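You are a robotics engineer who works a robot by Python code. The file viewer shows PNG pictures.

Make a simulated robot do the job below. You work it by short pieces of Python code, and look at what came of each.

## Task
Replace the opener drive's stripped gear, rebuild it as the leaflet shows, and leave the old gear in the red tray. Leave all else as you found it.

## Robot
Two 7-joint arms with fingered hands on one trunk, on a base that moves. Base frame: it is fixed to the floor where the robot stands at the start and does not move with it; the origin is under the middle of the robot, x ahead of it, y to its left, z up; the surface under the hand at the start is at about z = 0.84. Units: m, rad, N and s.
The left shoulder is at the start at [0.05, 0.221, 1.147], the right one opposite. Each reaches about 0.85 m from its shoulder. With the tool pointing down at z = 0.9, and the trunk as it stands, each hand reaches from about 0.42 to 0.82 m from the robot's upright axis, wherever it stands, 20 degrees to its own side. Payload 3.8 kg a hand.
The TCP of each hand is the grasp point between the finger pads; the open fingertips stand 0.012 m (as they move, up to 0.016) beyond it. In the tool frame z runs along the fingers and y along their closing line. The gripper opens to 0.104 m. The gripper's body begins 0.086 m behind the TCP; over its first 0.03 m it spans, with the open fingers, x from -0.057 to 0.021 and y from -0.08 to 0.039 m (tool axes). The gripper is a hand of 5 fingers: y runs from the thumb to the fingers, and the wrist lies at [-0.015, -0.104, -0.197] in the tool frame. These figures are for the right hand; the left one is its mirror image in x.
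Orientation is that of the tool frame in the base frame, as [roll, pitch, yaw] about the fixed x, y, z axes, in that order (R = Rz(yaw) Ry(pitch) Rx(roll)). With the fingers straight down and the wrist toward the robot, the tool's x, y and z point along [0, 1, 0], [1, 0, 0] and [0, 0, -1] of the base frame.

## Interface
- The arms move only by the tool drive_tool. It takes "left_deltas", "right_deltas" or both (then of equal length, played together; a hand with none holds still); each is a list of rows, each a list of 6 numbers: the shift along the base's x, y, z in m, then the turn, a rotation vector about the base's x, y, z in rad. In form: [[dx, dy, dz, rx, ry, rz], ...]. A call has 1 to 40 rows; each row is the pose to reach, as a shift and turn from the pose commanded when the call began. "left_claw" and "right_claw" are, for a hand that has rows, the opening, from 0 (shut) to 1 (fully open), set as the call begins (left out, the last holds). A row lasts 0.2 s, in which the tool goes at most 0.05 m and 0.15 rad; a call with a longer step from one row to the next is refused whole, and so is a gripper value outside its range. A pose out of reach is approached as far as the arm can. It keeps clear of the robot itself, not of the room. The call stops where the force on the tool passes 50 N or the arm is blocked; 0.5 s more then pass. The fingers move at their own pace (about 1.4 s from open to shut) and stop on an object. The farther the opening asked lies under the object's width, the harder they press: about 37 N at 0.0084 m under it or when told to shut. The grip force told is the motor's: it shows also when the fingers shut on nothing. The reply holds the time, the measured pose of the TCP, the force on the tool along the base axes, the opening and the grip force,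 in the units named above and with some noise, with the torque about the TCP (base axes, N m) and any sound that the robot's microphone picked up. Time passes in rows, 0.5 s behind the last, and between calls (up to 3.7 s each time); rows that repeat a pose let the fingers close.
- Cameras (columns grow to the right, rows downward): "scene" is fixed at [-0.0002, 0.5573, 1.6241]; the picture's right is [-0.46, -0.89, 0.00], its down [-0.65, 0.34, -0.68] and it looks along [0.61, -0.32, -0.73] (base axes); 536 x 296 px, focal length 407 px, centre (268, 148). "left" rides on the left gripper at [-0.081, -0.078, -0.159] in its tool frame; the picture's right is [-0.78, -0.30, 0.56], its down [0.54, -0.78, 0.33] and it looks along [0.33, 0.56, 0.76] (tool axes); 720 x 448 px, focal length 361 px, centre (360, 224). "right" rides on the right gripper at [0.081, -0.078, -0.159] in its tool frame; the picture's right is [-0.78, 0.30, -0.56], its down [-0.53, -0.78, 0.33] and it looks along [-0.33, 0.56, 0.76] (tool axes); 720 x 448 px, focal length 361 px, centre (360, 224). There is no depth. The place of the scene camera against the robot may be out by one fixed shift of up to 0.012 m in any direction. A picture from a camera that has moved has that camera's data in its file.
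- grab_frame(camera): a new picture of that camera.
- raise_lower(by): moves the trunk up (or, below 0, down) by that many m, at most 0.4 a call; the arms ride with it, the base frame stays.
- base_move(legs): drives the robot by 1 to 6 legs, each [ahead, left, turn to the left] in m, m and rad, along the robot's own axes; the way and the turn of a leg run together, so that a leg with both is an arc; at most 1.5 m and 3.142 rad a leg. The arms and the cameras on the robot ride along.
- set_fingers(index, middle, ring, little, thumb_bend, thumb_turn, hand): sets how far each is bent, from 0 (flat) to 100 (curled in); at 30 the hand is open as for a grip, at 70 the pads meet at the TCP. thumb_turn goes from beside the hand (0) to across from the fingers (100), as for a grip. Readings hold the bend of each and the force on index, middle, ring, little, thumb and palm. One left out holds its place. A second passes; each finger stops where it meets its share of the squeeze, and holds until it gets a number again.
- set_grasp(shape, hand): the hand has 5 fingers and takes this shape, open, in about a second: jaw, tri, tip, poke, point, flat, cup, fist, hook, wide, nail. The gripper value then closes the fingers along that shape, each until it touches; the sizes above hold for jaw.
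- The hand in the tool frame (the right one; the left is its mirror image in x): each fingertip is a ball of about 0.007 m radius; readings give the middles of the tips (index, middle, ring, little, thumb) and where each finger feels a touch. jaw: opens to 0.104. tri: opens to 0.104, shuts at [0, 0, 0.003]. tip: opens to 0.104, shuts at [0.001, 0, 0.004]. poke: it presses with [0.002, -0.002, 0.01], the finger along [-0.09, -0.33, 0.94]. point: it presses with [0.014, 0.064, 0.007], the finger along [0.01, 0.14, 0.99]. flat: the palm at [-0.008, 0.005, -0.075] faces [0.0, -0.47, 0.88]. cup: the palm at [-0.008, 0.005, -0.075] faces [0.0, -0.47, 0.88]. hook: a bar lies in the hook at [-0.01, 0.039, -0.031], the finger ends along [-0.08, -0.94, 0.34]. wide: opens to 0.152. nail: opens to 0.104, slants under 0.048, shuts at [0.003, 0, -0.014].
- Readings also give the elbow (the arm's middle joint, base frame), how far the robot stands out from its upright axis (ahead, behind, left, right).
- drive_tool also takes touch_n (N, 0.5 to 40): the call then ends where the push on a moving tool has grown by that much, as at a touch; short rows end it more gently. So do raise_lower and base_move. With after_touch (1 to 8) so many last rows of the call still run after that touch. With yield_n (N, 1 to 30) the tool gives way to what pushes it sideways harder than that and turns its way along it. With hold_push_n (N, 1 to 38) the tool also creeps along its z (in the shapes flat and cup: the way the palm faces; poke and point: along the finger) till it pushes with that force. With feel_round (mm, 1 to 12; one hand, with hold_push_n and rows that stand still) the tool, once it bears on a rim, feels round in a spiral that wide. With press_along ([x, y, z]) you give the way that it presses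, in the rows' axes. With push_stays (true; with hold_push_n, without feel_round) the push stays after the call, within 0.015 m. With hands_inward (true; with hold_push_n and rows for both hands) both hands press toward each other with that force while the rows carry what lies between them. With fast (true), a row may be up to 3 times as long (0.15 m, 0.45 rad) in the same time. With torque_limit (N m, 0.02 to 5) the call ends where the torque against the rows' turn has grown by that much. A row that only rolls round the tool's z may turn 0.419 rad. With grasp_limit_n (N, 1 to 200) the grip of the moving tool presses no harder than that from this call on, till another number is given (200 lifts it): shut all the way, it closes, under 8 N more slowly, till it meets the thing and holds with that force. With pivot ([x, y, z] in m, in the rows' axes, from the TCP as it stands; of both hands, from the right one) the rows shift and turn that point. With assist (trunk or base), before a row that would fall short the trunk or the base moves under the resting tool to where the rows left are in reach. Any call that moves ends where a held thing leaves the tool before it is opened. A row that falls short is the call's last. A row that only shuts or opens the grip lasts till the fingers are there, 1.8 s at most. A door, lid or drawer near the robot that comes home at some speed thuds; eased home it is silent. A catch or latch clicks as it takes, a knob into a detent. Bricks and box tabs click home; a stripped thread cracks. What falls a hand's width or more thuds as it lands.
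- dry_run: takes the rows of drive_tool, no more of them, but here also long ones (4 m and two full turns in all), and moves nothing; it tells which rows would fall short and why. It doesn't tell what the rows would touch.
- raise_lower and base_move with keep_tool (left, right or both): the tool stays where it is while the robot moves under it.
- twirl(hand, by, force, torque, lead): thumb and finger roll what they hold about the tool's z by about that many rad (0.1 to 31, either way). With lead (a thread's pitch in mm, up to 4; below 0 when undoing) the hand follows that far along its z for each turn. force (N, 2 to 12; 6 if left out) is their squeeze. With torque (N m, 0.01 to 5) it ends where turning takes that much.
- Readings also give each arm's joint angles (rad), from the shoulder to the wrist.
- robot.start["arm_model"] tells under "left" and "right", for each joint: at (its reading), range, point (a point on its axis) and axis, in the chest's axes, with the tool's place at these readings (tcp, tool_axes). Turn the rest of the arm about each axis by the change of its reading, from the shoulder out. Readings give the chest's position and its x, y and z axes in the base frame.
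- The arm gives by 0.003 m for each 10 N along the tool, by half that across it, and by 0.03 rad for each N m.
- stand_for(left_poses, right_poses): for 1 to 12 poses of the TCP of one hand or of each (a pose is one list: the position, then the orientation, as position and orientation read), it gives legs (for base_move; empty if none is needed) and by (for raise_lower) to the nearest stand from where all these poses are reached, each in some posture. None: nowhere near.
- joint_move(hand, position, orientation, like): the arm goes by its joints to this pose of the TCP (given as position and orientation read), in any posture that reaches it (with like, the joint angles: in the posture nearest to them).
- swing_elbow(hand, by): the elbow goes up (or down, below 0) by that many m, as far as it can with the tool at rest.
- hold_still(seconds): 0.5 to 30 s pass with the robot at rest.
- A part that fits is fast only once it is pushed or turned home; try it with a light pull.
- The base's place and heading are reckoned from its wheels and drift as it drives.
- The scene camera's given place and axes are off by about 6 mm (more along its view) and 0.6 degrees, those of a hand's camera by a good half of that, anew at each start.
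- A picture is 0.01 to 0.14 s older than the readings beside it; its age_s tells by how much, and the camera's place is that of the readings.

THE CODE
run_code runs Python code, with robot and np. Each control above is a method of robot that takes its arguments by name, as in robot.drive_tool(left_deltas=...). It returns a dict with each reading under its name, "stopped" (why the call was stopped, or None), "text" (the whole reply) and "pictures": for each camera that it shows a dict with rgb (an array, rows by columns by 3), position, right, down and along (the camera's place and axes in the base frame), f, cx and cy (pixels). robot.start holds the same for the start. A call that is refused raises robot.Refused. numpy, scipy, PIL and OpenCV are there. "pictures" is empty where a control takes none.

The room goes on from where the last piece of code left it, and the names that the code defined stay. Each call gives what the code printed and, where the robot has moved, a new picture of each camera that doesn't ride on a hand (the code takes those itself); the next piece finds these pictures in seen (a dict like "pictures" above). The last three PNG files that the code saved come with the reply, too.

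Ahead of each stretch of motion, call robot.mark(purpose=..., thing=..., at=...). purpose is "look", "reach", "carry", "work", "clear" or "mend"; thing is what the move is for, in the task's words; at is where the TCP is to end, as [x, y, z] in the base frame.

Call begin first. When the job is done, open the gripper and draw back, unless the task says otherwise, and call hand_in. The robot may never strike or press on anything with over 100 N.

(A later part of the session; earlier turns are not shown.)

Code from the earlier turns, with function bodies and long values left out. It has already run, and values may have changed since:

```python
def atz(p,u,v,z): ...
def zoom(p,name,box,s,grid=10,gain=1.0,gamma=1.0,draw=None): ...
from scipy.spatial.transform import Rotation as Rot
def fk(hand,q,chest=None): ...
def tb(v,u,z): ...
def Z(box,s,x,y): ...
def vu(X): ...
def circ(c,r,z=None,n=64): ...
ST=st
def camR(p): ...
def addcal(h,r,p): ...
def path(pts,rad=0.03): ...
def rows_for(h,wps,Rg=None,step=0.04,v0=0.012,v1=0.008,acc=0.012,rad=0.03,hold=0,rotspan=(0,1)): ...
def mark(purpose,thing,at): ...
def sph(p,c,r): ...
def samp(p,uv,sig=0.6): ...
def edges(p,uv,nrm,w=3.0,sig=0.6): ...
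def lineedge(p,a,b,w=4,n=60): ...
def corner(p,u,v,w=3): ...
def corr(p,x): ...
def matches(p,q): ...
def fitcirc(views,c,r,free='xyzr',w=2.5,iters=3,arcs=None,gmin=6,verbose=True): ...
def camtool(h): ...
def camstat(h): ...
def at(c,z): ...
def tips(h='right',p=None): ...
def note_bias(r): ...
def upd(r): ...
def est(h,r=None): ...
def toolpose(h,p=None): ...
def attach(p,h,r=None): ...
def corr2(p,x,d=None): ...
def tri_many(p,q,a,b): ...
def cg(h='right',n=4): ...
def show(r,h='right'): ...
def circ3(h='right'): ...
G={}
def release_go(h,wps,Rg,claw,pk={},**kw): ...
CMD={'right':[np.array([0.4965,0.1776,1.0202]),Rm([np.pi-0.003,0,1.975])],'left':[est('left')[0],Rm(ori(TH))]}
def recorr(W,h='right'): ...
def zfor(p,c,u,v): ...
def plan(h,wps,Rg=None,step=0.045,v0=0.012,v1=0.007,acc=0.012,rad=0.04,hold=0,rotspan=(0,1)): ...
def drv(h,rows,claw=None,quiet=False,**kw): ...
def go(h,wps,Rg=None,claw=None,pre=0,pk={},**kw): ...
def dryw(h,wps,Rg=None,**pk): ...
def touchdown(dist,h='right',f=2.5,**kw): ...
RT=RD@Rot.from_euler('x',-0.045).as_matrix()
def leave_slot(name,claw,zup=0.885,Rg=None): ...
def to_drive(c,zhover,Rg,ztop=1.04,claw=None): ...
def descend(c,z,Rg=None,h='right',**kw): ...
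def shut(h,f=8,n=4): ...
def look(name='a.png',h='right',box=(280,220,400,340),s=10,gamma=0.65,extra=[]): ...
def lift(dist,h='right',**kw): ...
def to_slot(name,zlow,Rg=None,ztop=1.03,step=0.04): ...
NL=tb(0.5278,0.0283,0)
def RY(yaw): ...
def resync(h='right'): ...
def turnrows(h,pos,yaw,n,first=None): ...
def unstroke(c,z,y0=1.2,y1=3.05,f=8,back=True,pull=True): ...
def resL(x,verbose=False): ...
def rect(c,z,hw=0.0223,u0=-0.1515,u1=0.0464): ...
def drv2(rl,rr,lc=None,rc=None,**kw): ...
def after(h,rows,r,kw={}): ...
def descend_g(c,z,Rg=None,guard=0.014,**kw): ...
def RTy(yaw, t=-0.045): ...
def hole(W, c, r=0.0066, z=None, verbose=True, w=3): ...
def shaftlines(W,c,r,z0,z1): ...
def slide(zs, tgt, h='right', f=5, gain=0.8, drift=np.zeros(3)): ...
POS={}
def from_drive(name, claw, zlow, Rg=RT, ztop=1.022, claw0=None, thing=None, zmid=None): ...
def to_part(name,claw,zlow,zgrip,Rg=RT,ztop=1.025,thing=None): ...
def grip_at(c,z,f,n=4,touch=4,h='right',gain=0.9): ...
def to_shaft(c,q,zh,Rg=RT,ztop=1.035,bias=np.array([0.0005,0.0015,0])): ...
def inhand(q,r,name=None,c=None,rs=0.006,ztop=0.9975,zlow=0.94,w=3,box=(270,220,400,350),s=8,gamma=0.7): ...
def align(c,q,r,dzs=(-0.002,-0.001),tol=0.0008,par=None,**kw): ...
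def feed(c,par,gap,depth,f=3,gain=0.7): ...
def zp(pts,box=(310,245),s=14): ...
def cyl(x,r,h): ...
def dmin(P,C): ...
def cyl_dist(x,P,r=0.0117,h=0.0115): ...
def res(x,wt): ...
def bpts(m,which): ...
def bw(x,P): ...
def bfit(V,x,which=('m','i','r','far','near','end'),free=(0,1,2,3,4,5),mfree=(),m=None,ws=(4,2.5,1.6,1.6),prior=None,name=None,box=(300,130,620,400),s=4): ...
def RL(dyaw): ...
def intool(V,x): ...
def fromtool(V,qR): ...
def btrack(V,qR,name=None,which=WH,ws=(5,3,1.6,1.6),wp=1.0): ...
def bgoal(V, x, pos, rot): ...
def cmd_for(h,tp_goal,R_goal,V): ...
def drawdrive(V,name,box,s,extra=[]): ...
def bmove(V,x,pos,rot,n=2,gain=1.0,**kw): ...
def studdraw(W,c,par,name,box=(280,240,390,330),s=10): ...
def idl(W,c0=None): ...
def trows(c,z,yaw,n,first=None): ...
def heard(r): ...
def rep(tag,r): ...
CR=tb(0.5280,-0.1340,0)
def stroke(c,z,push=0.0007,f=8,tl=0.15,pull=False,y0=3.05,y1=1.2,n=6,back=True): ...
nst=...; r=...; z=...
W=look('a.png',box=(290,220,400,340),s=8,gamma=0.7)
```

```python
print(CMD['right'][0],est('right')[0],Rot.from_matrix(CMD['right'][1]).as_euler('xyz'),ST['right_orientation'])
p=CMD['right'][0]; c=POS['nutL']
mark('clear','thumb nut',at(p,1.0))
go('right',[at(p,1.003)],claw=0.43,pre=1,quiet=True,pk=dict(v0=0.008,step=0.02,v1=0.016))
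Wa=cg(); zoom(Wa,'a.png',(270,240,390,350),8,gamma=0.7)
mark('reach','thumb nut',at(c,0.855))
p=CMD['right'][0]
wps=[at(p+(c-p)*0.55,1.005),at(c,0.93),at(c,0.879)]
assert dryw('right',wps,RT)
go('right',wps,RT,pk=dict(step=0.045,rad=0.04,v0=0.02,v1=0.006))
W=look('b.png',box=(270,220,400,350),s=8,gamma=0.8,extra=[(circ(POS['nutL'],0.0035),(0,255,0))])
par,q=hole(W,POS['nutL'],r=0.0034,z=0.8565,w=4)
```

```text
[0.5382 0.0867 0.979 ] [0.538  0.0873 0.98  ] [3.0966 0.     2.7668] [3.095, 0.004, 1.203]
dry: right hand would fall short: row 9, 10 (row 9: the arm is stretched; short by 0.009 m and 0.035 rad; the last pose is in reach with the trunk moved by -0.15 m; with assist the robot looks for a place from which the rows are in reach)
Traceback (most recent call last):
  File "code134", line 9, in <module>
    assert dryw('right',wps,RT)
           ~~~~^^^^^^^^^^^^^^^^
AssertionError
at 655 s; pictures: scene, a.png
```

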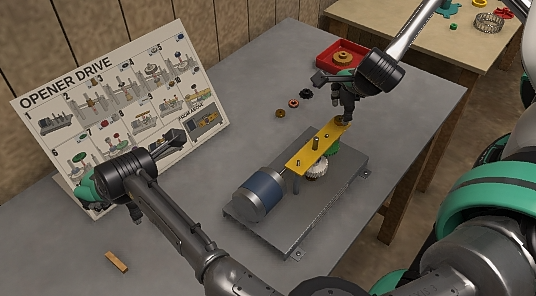

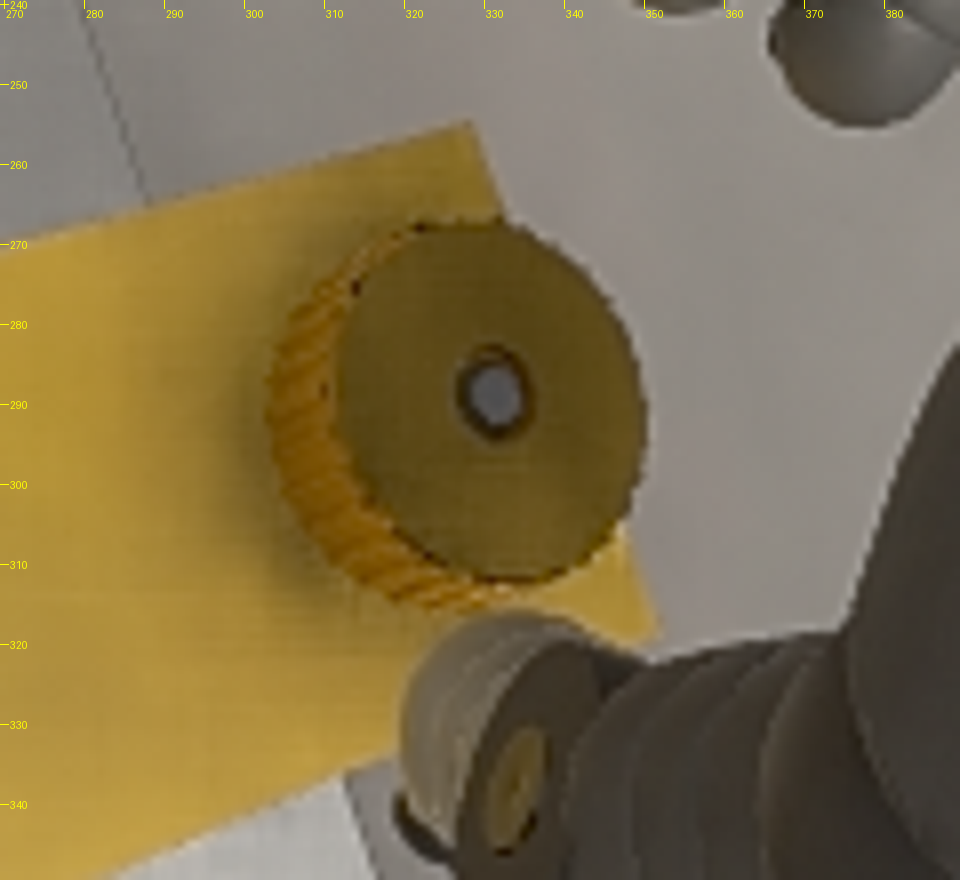

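```python
resync('right'); print(CMD['right'][0],Rot.from_matrix(CMD['right'][1]).as_euler('xyz'),ST['right_orientation'])
_stroke0=stroke
def stroke(*a,**k):
    r=_stroke0(*a,**k)
    if r['stopped']: resync('right')
    return r
p=CMD['right'][0]; c=POS['nutL']
wps=[at(p+(c-p)*0.55,1.005),at(c,0.93),at(c,0.879)]
assert dryw('right',wps,RT)
go('right',wps,RT,pk=dict(step=0.045,rad=0.04,v0=0.02,v1=0.006))
W=look('b.png',box=(270,220,400,350),s=8,gamma=0.8,extra=[(circ(POS['nutL'],0.0035),(0,255,0))])
par,q=hole(W,POS['nutL'],r=0.0034,z=0.8565,w=4)
```

```text
[0.5376 0.0866 1.0035] [3.094  0.0031 1.2002] [3.094, 0.004, 1.201]
t 657.0 stopped: None | pos [0.7432, 0.1253, 0.8786] est [0.7424 0.1254 0.8786] vu [ 0.7312 -0.1798] ori [3.097, -0.001, 1.981]
   F [1.0, 1.0, -0.3] Fvu [ 1.3  0.5 -0.3] T [-0.01, 0.02, -0.02] w 0.0451 grip 0.2 ff [0.0, 0.1, 0.1, 0.0, 0.0, 0.0] tips [[0.0085, 0.0283, 0.0037], [-0.0092, 0.03, 0.0037], [0.0002, -0.0308, 0.0037]]
   rows 9 cmd [0.7421 0.1254 0.879 ] est-cmd mm [ 0.3  0.  -0.4] q [1.895, 0.433, -2.073, 1.499, -2.093, 0.89, -1.765]
hole vu [ 0.731  -0.1786  0.8565] r 0.00336 tool [ 1.1 -1.1 22. ] px [331.3 287. ]
at 657 s; pictures: scene, b.png
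```

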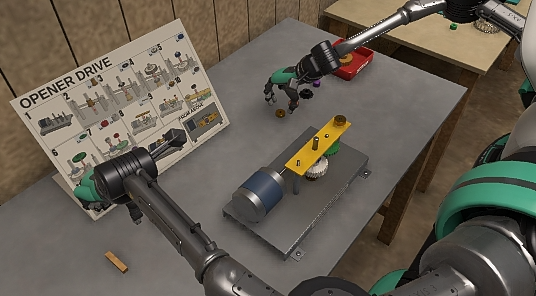

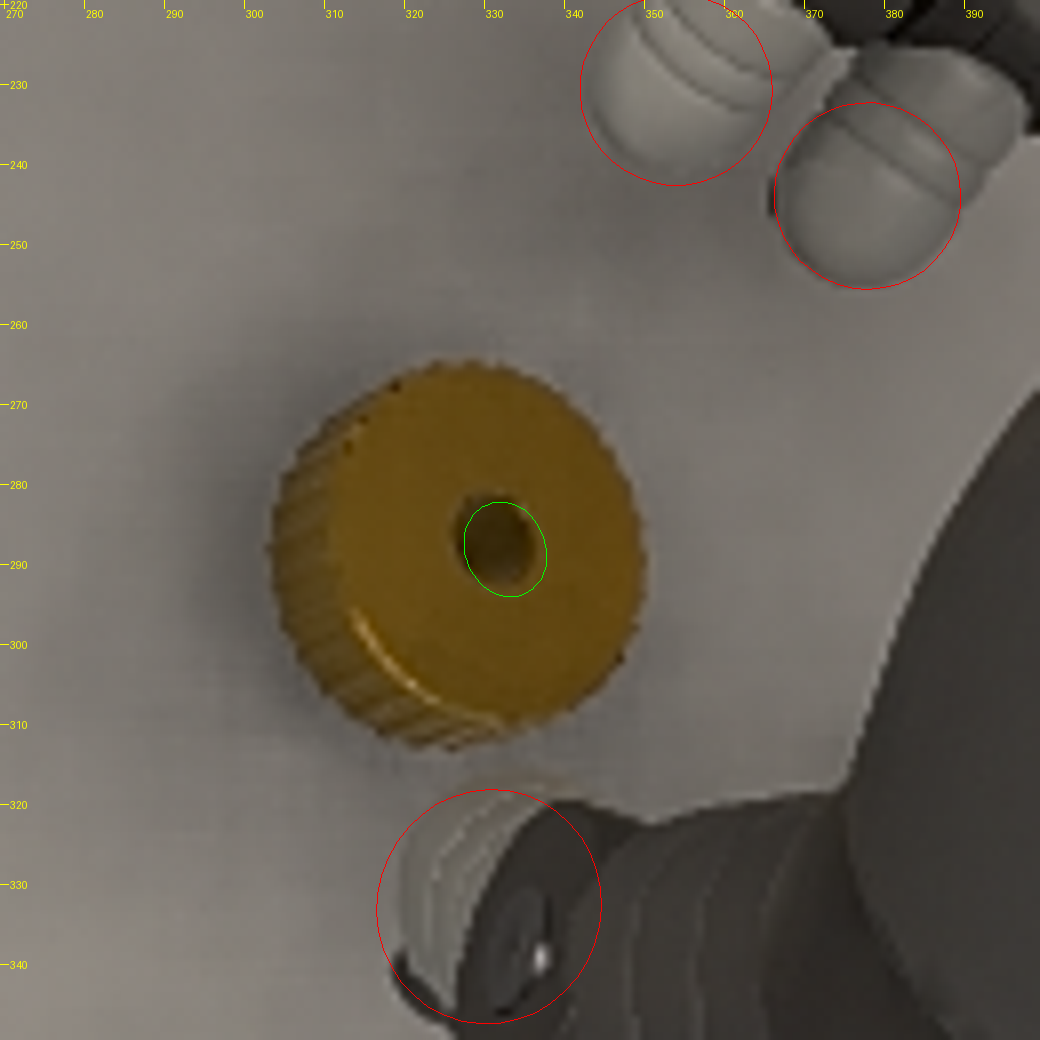

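```python
c=par[:3]+tb(0.0006,0,0)
r=grip_at(c,0.8548,8)
W=cg(); tp,Rt=W['tool']
par,q=hole(W,at(par,0.8565),r=0.0034,z=0.8565,w=4)
G['nutL2']={'p':tp,'W':W,'q':q}
zoom(W,'b.png',(290,220,400,340),8,gamma=0.7,draw=[(circ(par[:3],par[3]),(255,255,0)),(circ(par[:3],0.0137,0.8475),(0,255,0)),(circ(par[:3],0.0137,0.8565),(0,255,0))])
ff=r['right_finger forces']
if min(ff[0],ff[1])>1.2 and ff[4]>4 and abs(par[3]-0.0033)<0.0005 and tp[2]<0.8562:
    mark('carry','thumb nut',at(NL,0.983))
    to_shaft(NL,q,1.016,ztop=1.035,bias=np.array([-0.0008,0.001,0]))
    W,par,q=inhand(q,0.0033,None,NL)
    studdraw(W,NL,par,'a.png',box=(260,230,390,340),s=9)
    zoom(W,'c.png',(300,280,335,312),26,gamma=0.7)
```

```text
down [ 0.7312 -0.1789  0.854 ] None [-0.5, -0.2, 0.4]
grip t 661.2 [ 0.7312 -0.1789  0.8542] ff [2.8, 2.6, 0.1, 0.0, 5.6, 0.0] w 0.0207 F [0.3, -0.05, 0.28] touch [[0.0069, 0.0119, 0.0035], [-0.0055, 0.0118, 0.004], None, None, [-0.0005, -0.012, 0.0031]]
hole vu [ 0.731  -0.178   0.8565] r 0.00319 tool [ 0.9 -0.2 -2.3] px [354.8 276.7]
hole vu [0.5276 0.0317 1.0194] r 0.00327 tool [ 1.5  0.4 -2.3] px [354.3 275.4]
   TCP [0.5273 0.0302 1.0171] err [-1.   1.3  1.1] ff [3.6, 3.3, 0.0, 0.0, 6.7, 0.1] hole-c [-0.2  3.4]
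at 664 s; pictures: scene, b.png, a.png, c.png
```

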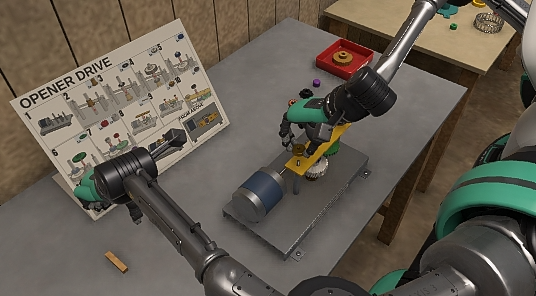

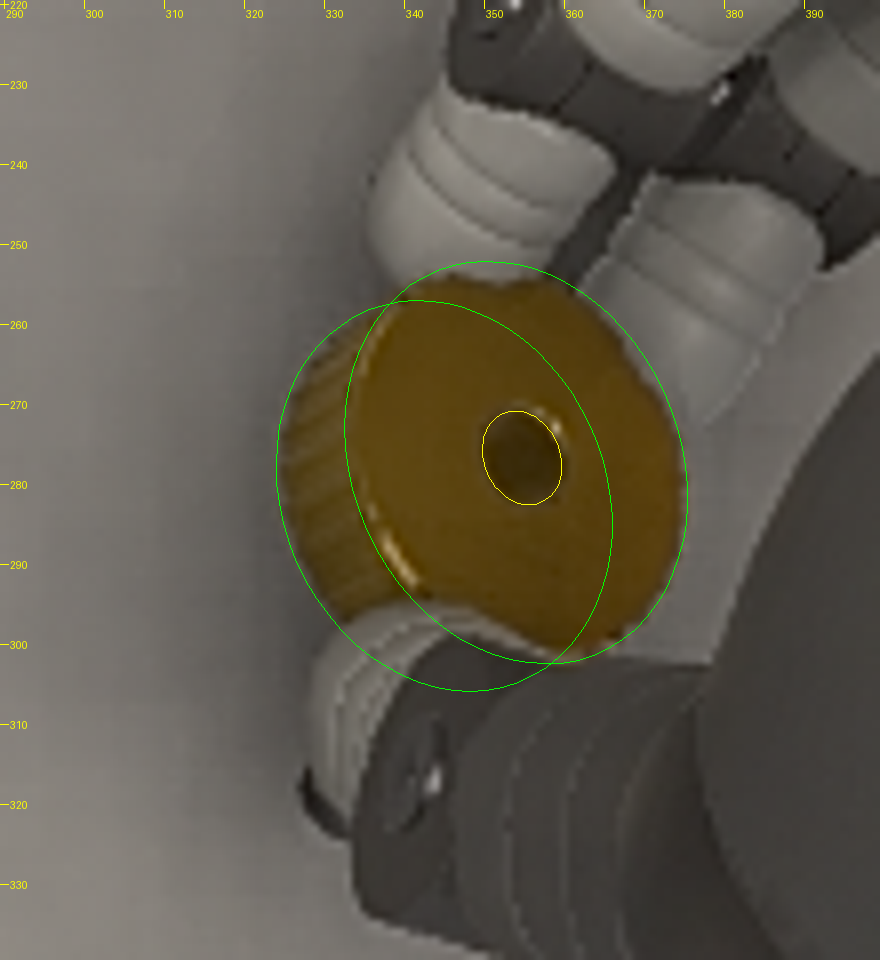

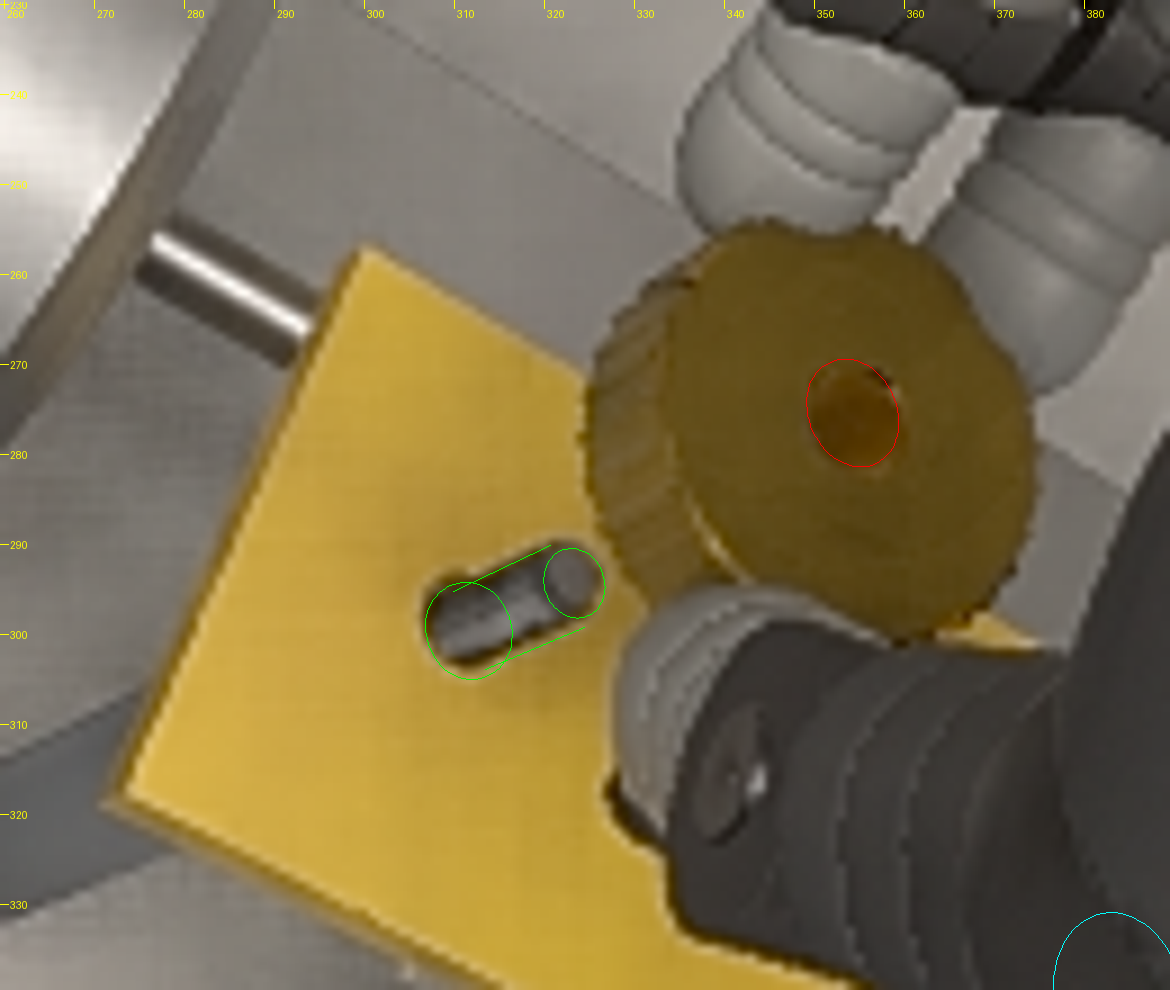

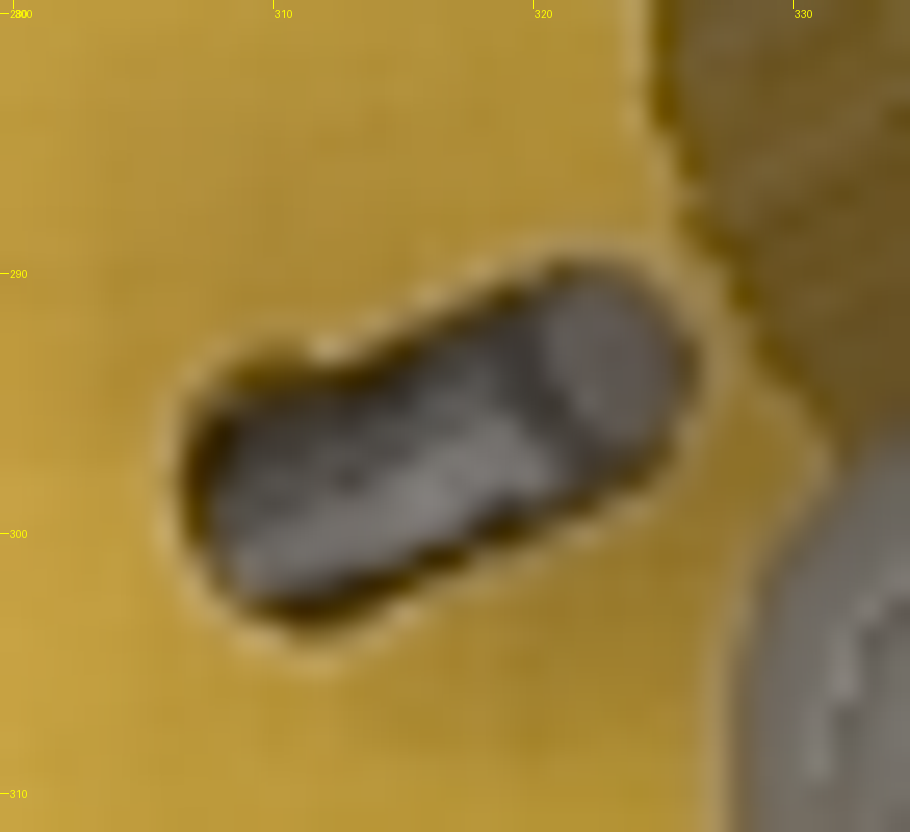

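```python
def nutc(W,q):
    tp,Rt=W['tool']; X=tp+Rt@q
    a=fitcirc([W],X,0.0135,free='xy',w=2,verbose=False)[:3]; b=fitcirc([W],X,0.0033,free='xy',w=2,verbose=False)[:3]
    print('  nut outer',vu(a),'bore',vu(b)); return (a+b)/2
st=atz(W,323.0,293.4,0.9797); print(vu(st))
X=nutc(W,q); tg=at(st,0)
hb0=fitcirc([W],atz(W,311,298.3,0.9645),0.0035,free='xy',w=2,arcs=[[(-110,110)]])[:3]
d=at(tg-X,0)+[0,0,0.9992-W['tool'][0][2]]
drv('right',[np.r_[d[:2],d[2]*0.55],np.r_[d[:2],d[2]*0.9],d],quiet=True)
W=cg(); X=nutc(W,q); hb1=fitcirc([W],hb0,0.0035,free='xy',w=2.5,arcs=[[(-110,110)]])[:3]; tg1=tg+at(hb1-hb0,0)
print('TCP',vu(W['tool'][0]),'nut-stud',(vu(X-tg1)[:2]*1000).round(2),'by est only',(vu(X-tg)[:2]*1000).round(2))
studdraw(W,tg1,np.r_[X,0.0033],'a.png',box=(260,230,390,340),s=9)
```

```text
[0.5283 0.0286 0.9797]
  nut outer [0.527  0.0314 1.0194] bore [0.5276 0.0317 1.0194]
circle [0.4734 0.2363 0.9645 0.0035] vu [0.5283 0.0288 0.9645] med 0.1 n 74
  nut outer [0.5292 0.0273 1.0001] bore [0.5289 0.0278 1.0001]
circle [0.4731 0.2362 0.9645 0.0035] vu [0.528  0.0289 0.9645] med 0.1 n 74
TCP [0.5286 0.0262 0.9978] nut-stud [ 0.95 -1.09] by est only [ 0.69 -1.07]
at 665 s; pictures: scene, a.png
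```

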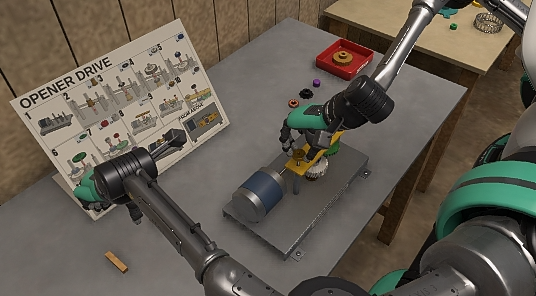

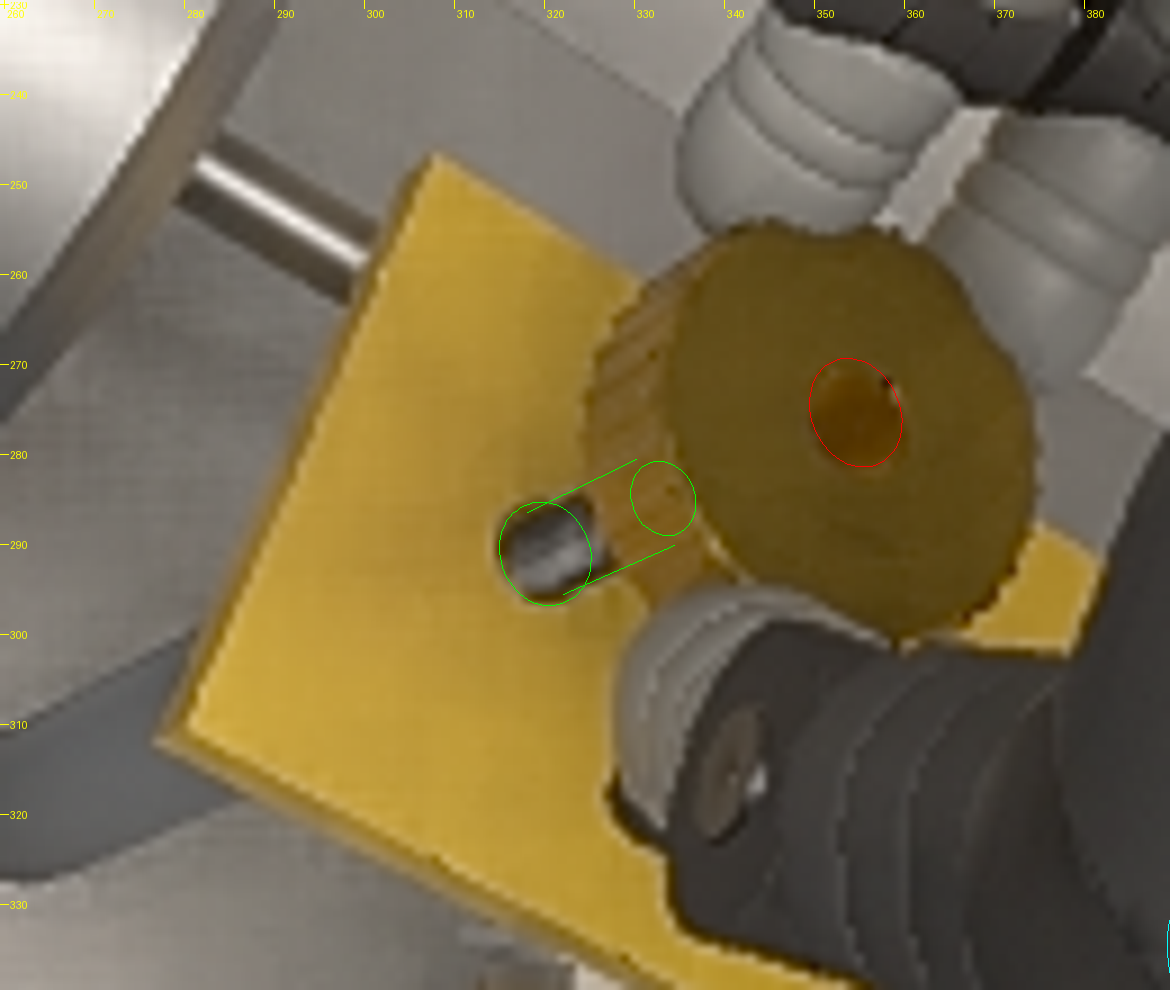

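```python
d=tb(-0.0013,0.0013,-0.0015)
drv('right',[d],quiet=True)
W=cg(); X=nutc(W,q); hb1=fitcirc([W],hb1,0.0035,free='xy',w=2.5,arcs=[[(-110,110)]])[:3]; tg1=tg+at(hb1-hb0,0)
e=vu(X-tg1)[:2]-np.array([-0.0005,0.0003]); print('TCP',vu(W['tool'][0]),'err',(e*1000).round(2))
if np.linalg.norm(e)<0.0012:
    c=-tb(e[0],e[1],0)*0.6
    r=drv('right',[c+[0,0,-z] for z in (0.002,0.004,0.006,0.009,0.012,0.015,0.018)],touch_n=3)
    W=cg(); X=nutc(W,q)
studdraw(W,tg1,np.r_[X,0.0033],'a.png',box=(260,220,390,340),s=9)
```

```text
nut outer [0.5275 0.0292 0.9988] bore [0.5281 0.0295 0.9988]
circle [0.4735 0.2363 0.9645 0.0035] vu [0.5284 0.0288 0.9645] med 0.1 n 74
TCP [0.5279 0.0281 0.9966] err [-0.19  0.49]
t 667.6 stopped: stopped in row 7 (right hand): the force on the tool changed by as much as was asked; the commanded pose now lies on the row's line, as far along as the tool got | pos [0.473, 0.2356, 0.9847] est [0.4728 0.2349 0.9842] vu [0.5272 0.0278] ori [3.1, -0.004, 1.98]
   F [-1.4, 0.6, 1.0] Fvu [-1.   1.1  1. ] T [0.0, -0.03, -0.03] w 0.0192 grip 8.8 ff [4.6, 2.9, 0.0, 0.0, 7.7, 0.0] tips [[0.0086, 0.0156, 0.0044], [-0.0093, 0.0159, 0.0038], [0.0005, -0.0194, 0.0034]]
  > right_touch: [[0.0056, 0.0121, 0.0041], [-0.0054, 0.0109, 0.0038], -, -, [0.0007, -0.0128, 0.0029]]
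  > stopped in row 7 (right hand): the force on the tool changed by as much as was asked; the commanded pose now lies on the row's line, as far along as the tool got
   rows 7 cmd [0.4736 0.234  0.9842] est-cmd mm [-0.8  0.9  0. ] q [2.162, -0.012, -1.852, 1.784, -1.861, 1.353, -1.279]
  nut outer [0.5261 0.029  0.9865] bore [0.5262 0.0291 0.9865]
at 668 s; pictures: scene, a.png
```

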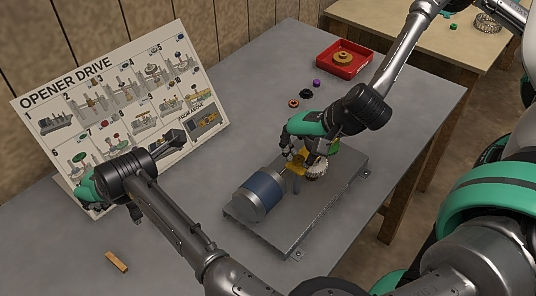

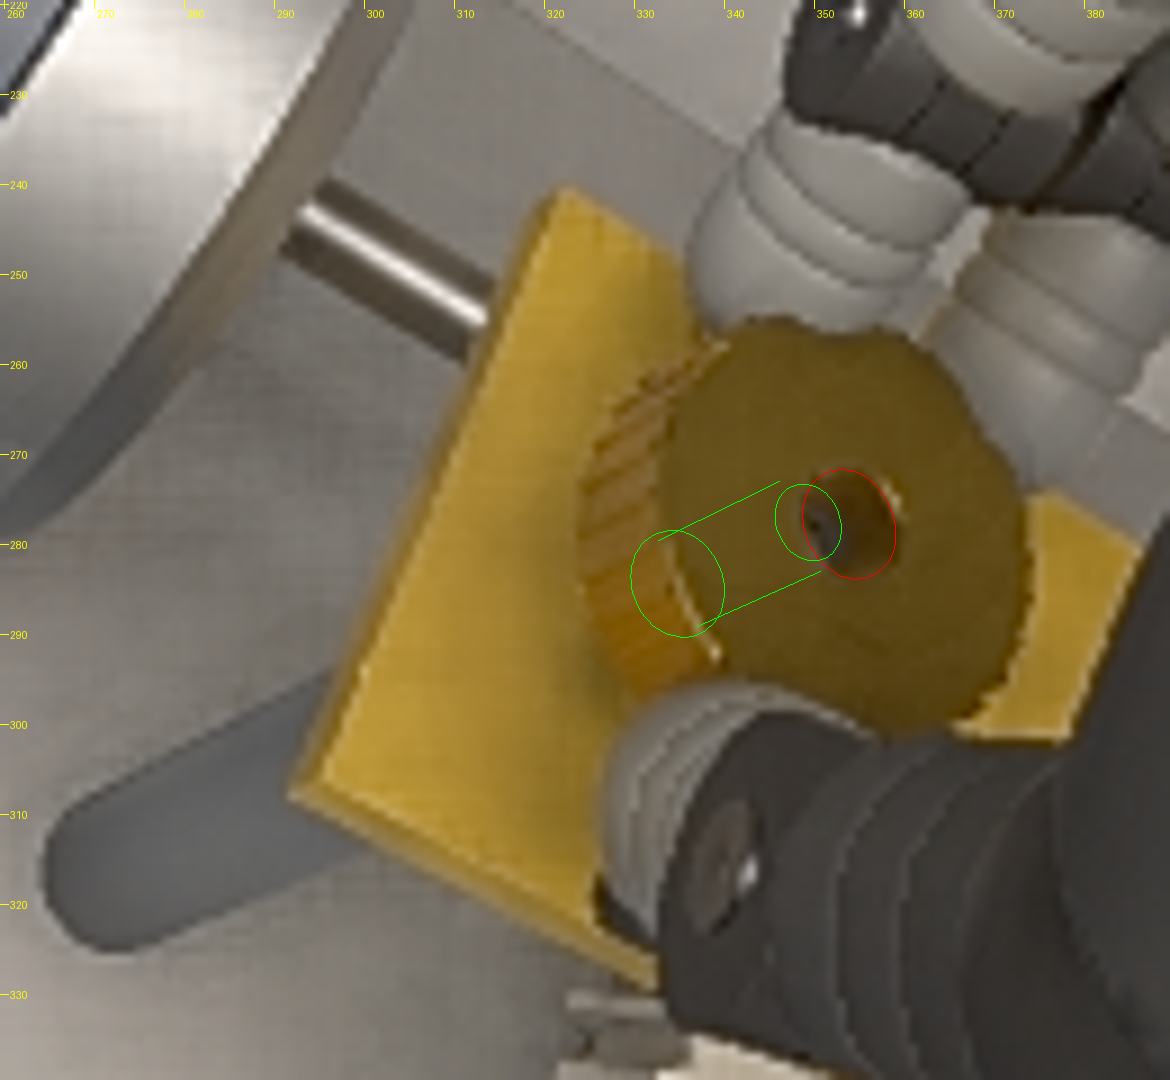

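```python
CL=tb(0.5275,0.0283,0)
mark('work','thumb nut',at(NL,0.9785))
rows=trows(CL,0.9832,1.2,4,first=2)
print(robot.dry_run(right_deltas=rows)['text'][:60])
r=drv('right',rows,quiet=True,torque_limit=0.15); rep('turn',r)
t=robot.dry_run(right_deltas=trows(CL,0.9830,3.05,5))['text']; print(t[:200])
if not r['stopped'] and t.startswith('every'):
    r=stroke(CL,0.9835)
    if not r['stopped']: r=stroke(CL,0.9831,pull=True)
else: resync('right')
W=look('a.png',box=(290,220,400,340),s=8,gamma=0.7)
```

```text
every row is in reach
right fingertips at the last pose, as 
turn t 668.7  [0.5272 0.029  0.9837] yaw 1.199 F [0.0, 2.1, 1.2] Tz 0.04 ff [5.1, 2.6, 7.8] []
every row is in reach
right fingertips at the last pose, as now bent (base frame): [[0.467, 0.252, 0.979], [0.484, 0.252, 0.979], [0.498, 0.227, 1.048], [0.51, 0.224, 1.053], [0.473, 0.218, 0.978]]
[0.5271 0.0292 0.9837] turn t 674.6  [0.5268 0.0274 0.9816] yaw 1.198 F [-0.9, 2.1, 1.1] Tz 0.01 ff [4.6, 2.4, 8.1] []
[0.5275 0.0285 0.9814] turn t 680.4  [0.5266 0.0281 0.9818] yaw 1.198 F [-1.5, 3.0, 1.6] Tz 0.04 ff [5.3, 2.6, 9.0] []
  pull t 681.1  [0.5271 0.0281 0.983 ] yaw 1.202 F [-0.14, 1.45, -4.68] Tz -0.01 ff [4.9, 2.9, 7.8] []
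at 681 s; pictures: scene, a.png
```

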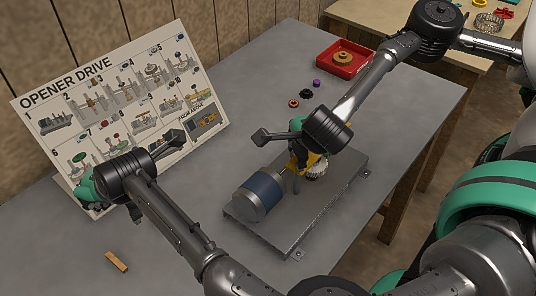

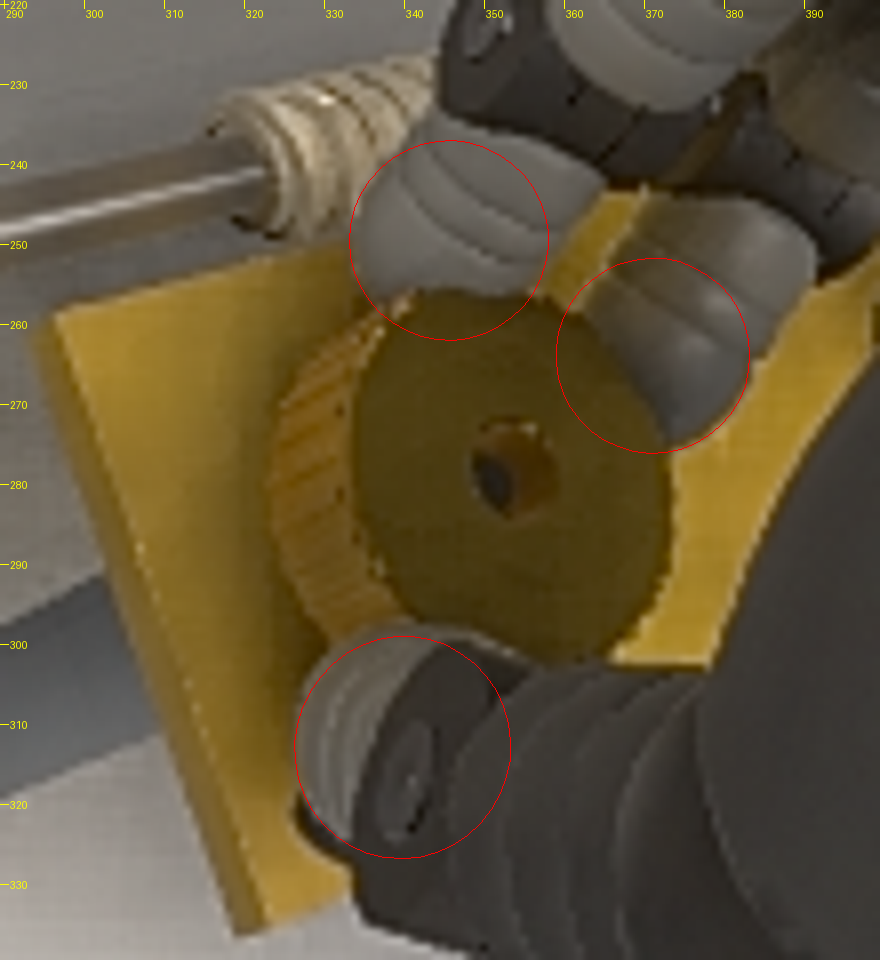

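```python
CL=CL+np.array([-0.0002,0.0005,0]); z=0.9832; nst=0
for i in range(15):
    r=stroke(CL,max(z,0.9800),push=0.0002 if i<10 else 0,f=8 if i<10 else 10); z-=0.0003; nst+=1
    if r['stopped'] or abs(r['right_ft_torque'][2])>0.11: break
W=look('a.png',box=(290,220,400,340),s=8,gamma=0.7); print(z,nst)
```

```text
[0.5286 0.0302 0.9829] turn t 685.7  [0.5293 0.0274 0.9811] yaw 1.203 F [3.1, 0.0, 0.6] Tz 0.01 ff [6.7, 3.6, 6.5] []
[0.5286 0.0297 0.9818] turn t 690.9  [0.5262 0.0286 0.981 ] yaw 1.192 F [0.4, 1.1, -0.1] Tz 0.03 ff [5.7, 3.1, 6.7] []
[0.5286 0.031  0.982 ] turn t 696.4  [0.5274 0.0268 0.9806] yaw 1.199 F [3.3, 0.8, 0.4] Tz 0.01 ff [5.6, 3.9, 6.2] []
[0.5287 0.0308 0.9813] turn t 702.1  [0.5277 0.0278 0.9818] yaw 1.196 F [2.3, 0.9, -0.3] Tz 0.06 ff [4.7, 3.4, 5.8] []
[0.5297 0.031  0.981 ] turn t 707.8  [0.5289 0.027  0.9802] yaw 1.201 F [1.9, 0.1, 2.5] Tz 0.05 ff [6.1, 4.0, 6.5] []
[0.5276 0.0304 0.9816] turn t 713.7  [0.527  0.0278 0.9803] yaw 1.2 F [0.2, 0.3, 0.5] Tz 0.06 ff [4.1, 4.8, 7.9] []
[0.5287 0.0303 0.9804] turn t 719.1  [0.5272 0.0283 0.9797] yaw 1.194 F [2.6, 0.9, -0.1] Tz 0.0 ff [4.7, 3.9, 6.4] []
[0.5274 0.0298 0.9794] turn t 725.5  [0.529  0.0264 0.9794] yaw 1.195 F [1.3, 2.0, -0.3] Tz 0.03 ff [4.9, 3.5, 7.3] []
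[0.5266 0.0292 0.98  ] turn t 731.4  [0.527  0.0284 0.9779] yaw 1.2 F [0.1, 2.1, 0.7] Tz -0.03 ff [4.8, 3.3, 8.0] []
[0.5285 0.0306 0.9792] turn t 736.6  [0.5263 0.0275 0.9799] yaw 1.194 F [1.8, 2.7, 0.9] Tz 0.05 ff [6.4, 2.8, 7.3] []
[0.5277 0.0302 0.979 ] turn t 742.0  [0.5267 0.0278 0.9786] yaw 1.194 F [-0.1, 0.2, 1.4] Tz 0.03 ff [4.6, 5.2, 9.6] []
[0.5287 0.0283 0.9788] turn t 748.0  [0.5275 0.0275 0.9796] yaw 1.197 F [0.2, -0.9, -0.1] Tz 0.0 ff [5.4, 5.6, 8.9] []
[0.5284 0.0303 0.9802] turn t 753.6 STOP stopped in row 8 (right hand): the torque grew by the amount asked; the commanded pose is  [0.5285 0.0281 0.9791] yaw 1.353 F [1.9, 2.8, -0.2] Tz 0.13 ff [9.2, 6.5, 8.1] []
0.9793000000000004 13
at 754 s; pictures: scene, a.png
```

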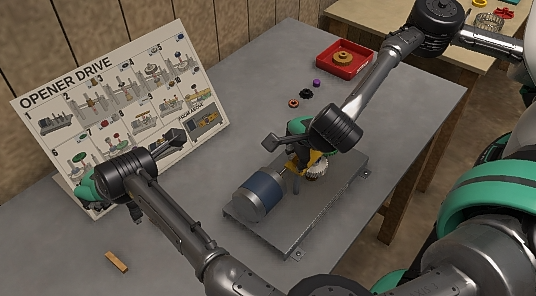

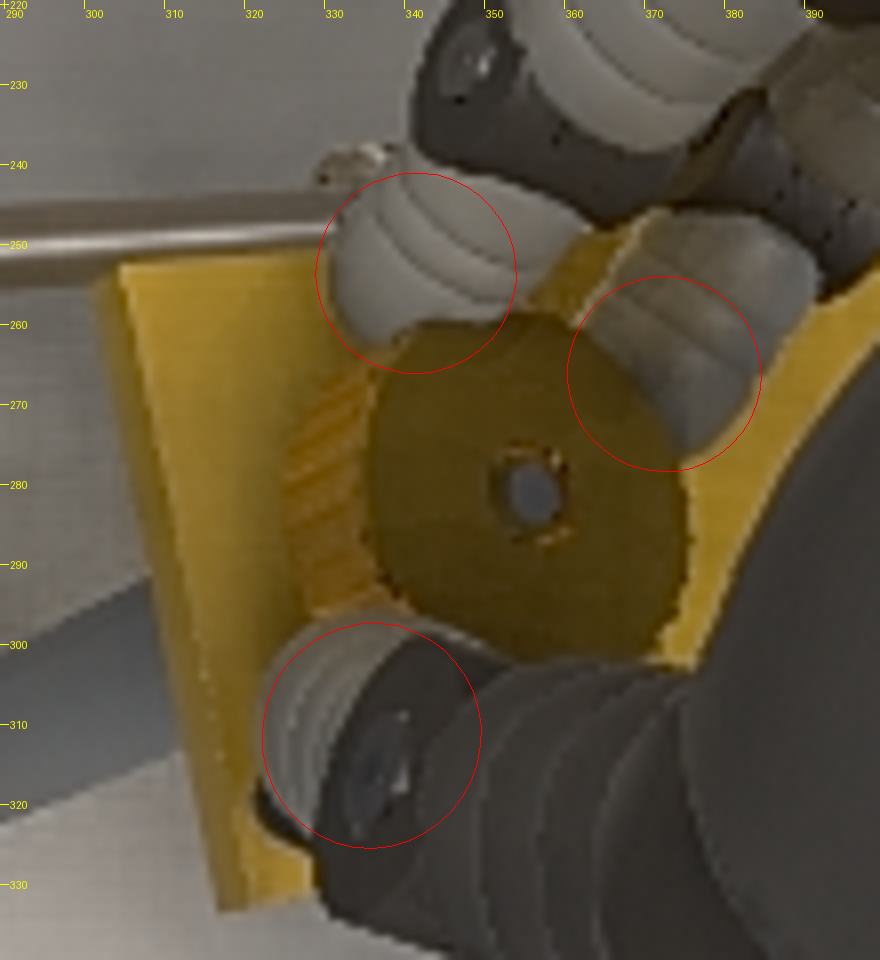

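```python
W0=W
y=ST['right_orientation'][2]
rows=[[0,0,0,0,0,-a] for a in (0.06,0.12,0.18,0.24)]
r=drv('right',rows,quiet=True,torque_limit=0.07); rep('snug',r)
resync('right')
W=look('a.png',box=(290,220,400,340),s=8,gamma=0.7)
zoom(G['nutL']['W'],'b.png',(290,220,400,340),8,gamma=0.7)
```

```text
snug t 754.9  [0.5292 0.027  0.9794] yaw 1.114 F [2.1, 4.2, -0.2] Tz 0.12 ff [7.6, 4.2, 9.2] []
at 755 s; pictures: scene, a.png, b.png
```

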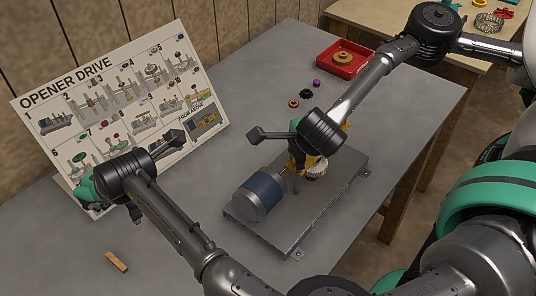

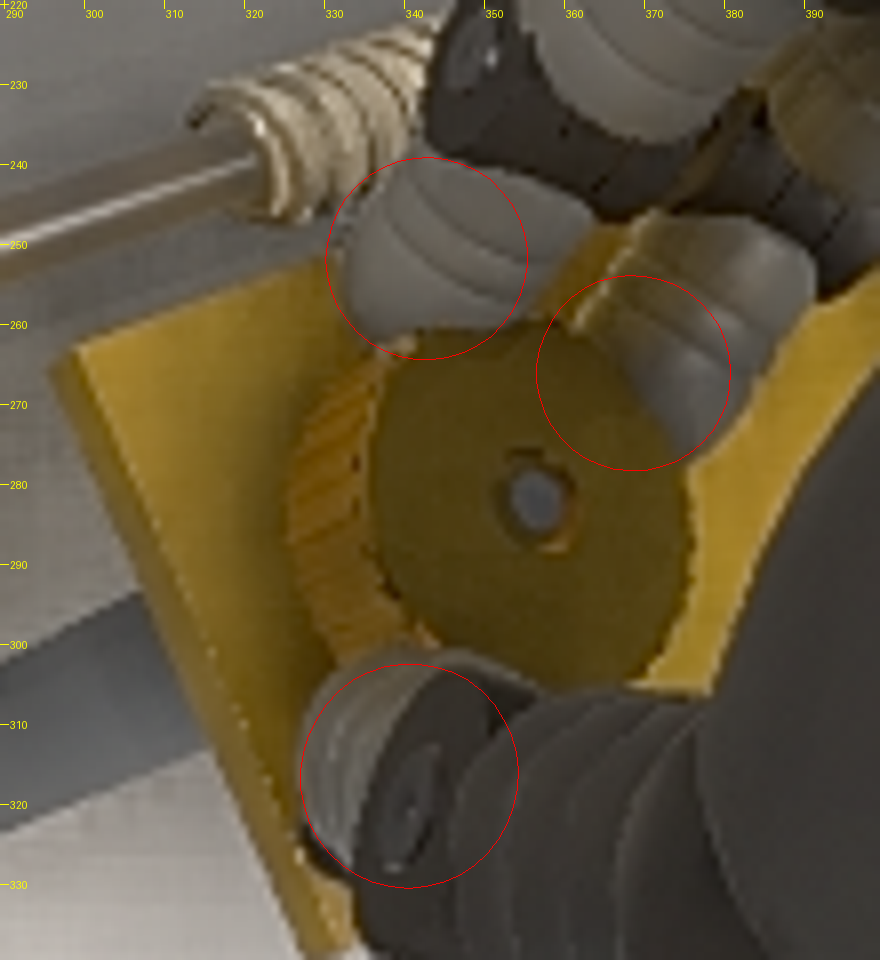

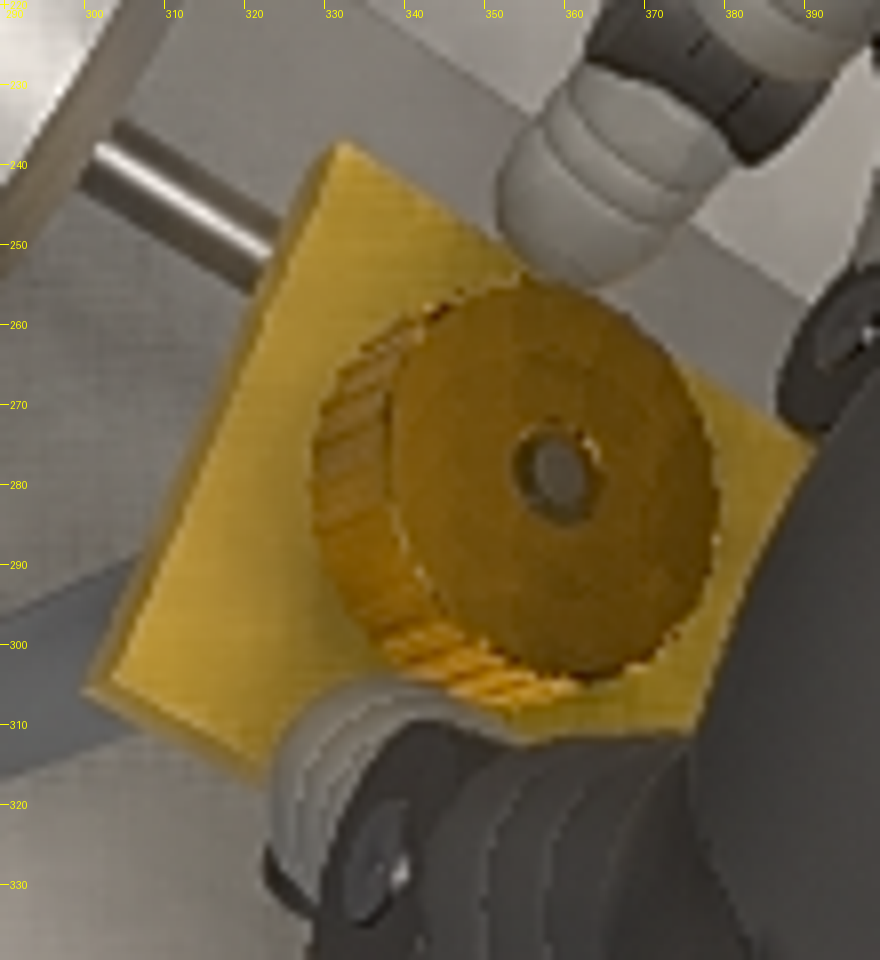

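```python
print(ST['right_finger forces'],ST['right_ft_torque'])
r=stroke(tb(0.5275,0.0283,0),0.9802,push=0,f=15,tl=0.22,y0=2.2,y1=1.3,n=9)
print(r['right_finger forces'],r['right_ft_torque'],r['right_fingertips'])
W=look('a.png',box=(290,220,400,340),s=8,gamma=0.7)
```

```text
[7.6, 4.2, 0.1, 0.0, 9.2, 0.0] [0.01, 0.03, 0.12]
[0.5273 0.0279 0.9799] turn t 761.3 STOP stopped in row 8 (right hand): the torque grew by the amount asked; the commanded pose is  [0.5264 0.0268 0.9785] yaw 1.72 F [0.4, -2.7, -0.1] Tz 0.18 ff [10.1, 6.6, 16.3] []
[10.1, 6.6, 0.0, 0.0, 16.3, 0.0] [-0.01, 0.0, 0.18] [[0.0088, 0.015, 0.0038], [-0.0087, 0.014, 0.0048], [-0.0255, -0.0048, -0.0659], [-0.0374, -0.0057, -0.0704], [-0.0032, -0.0177, 0.0022]]
at 761 s; pictures: scene, a.png
```

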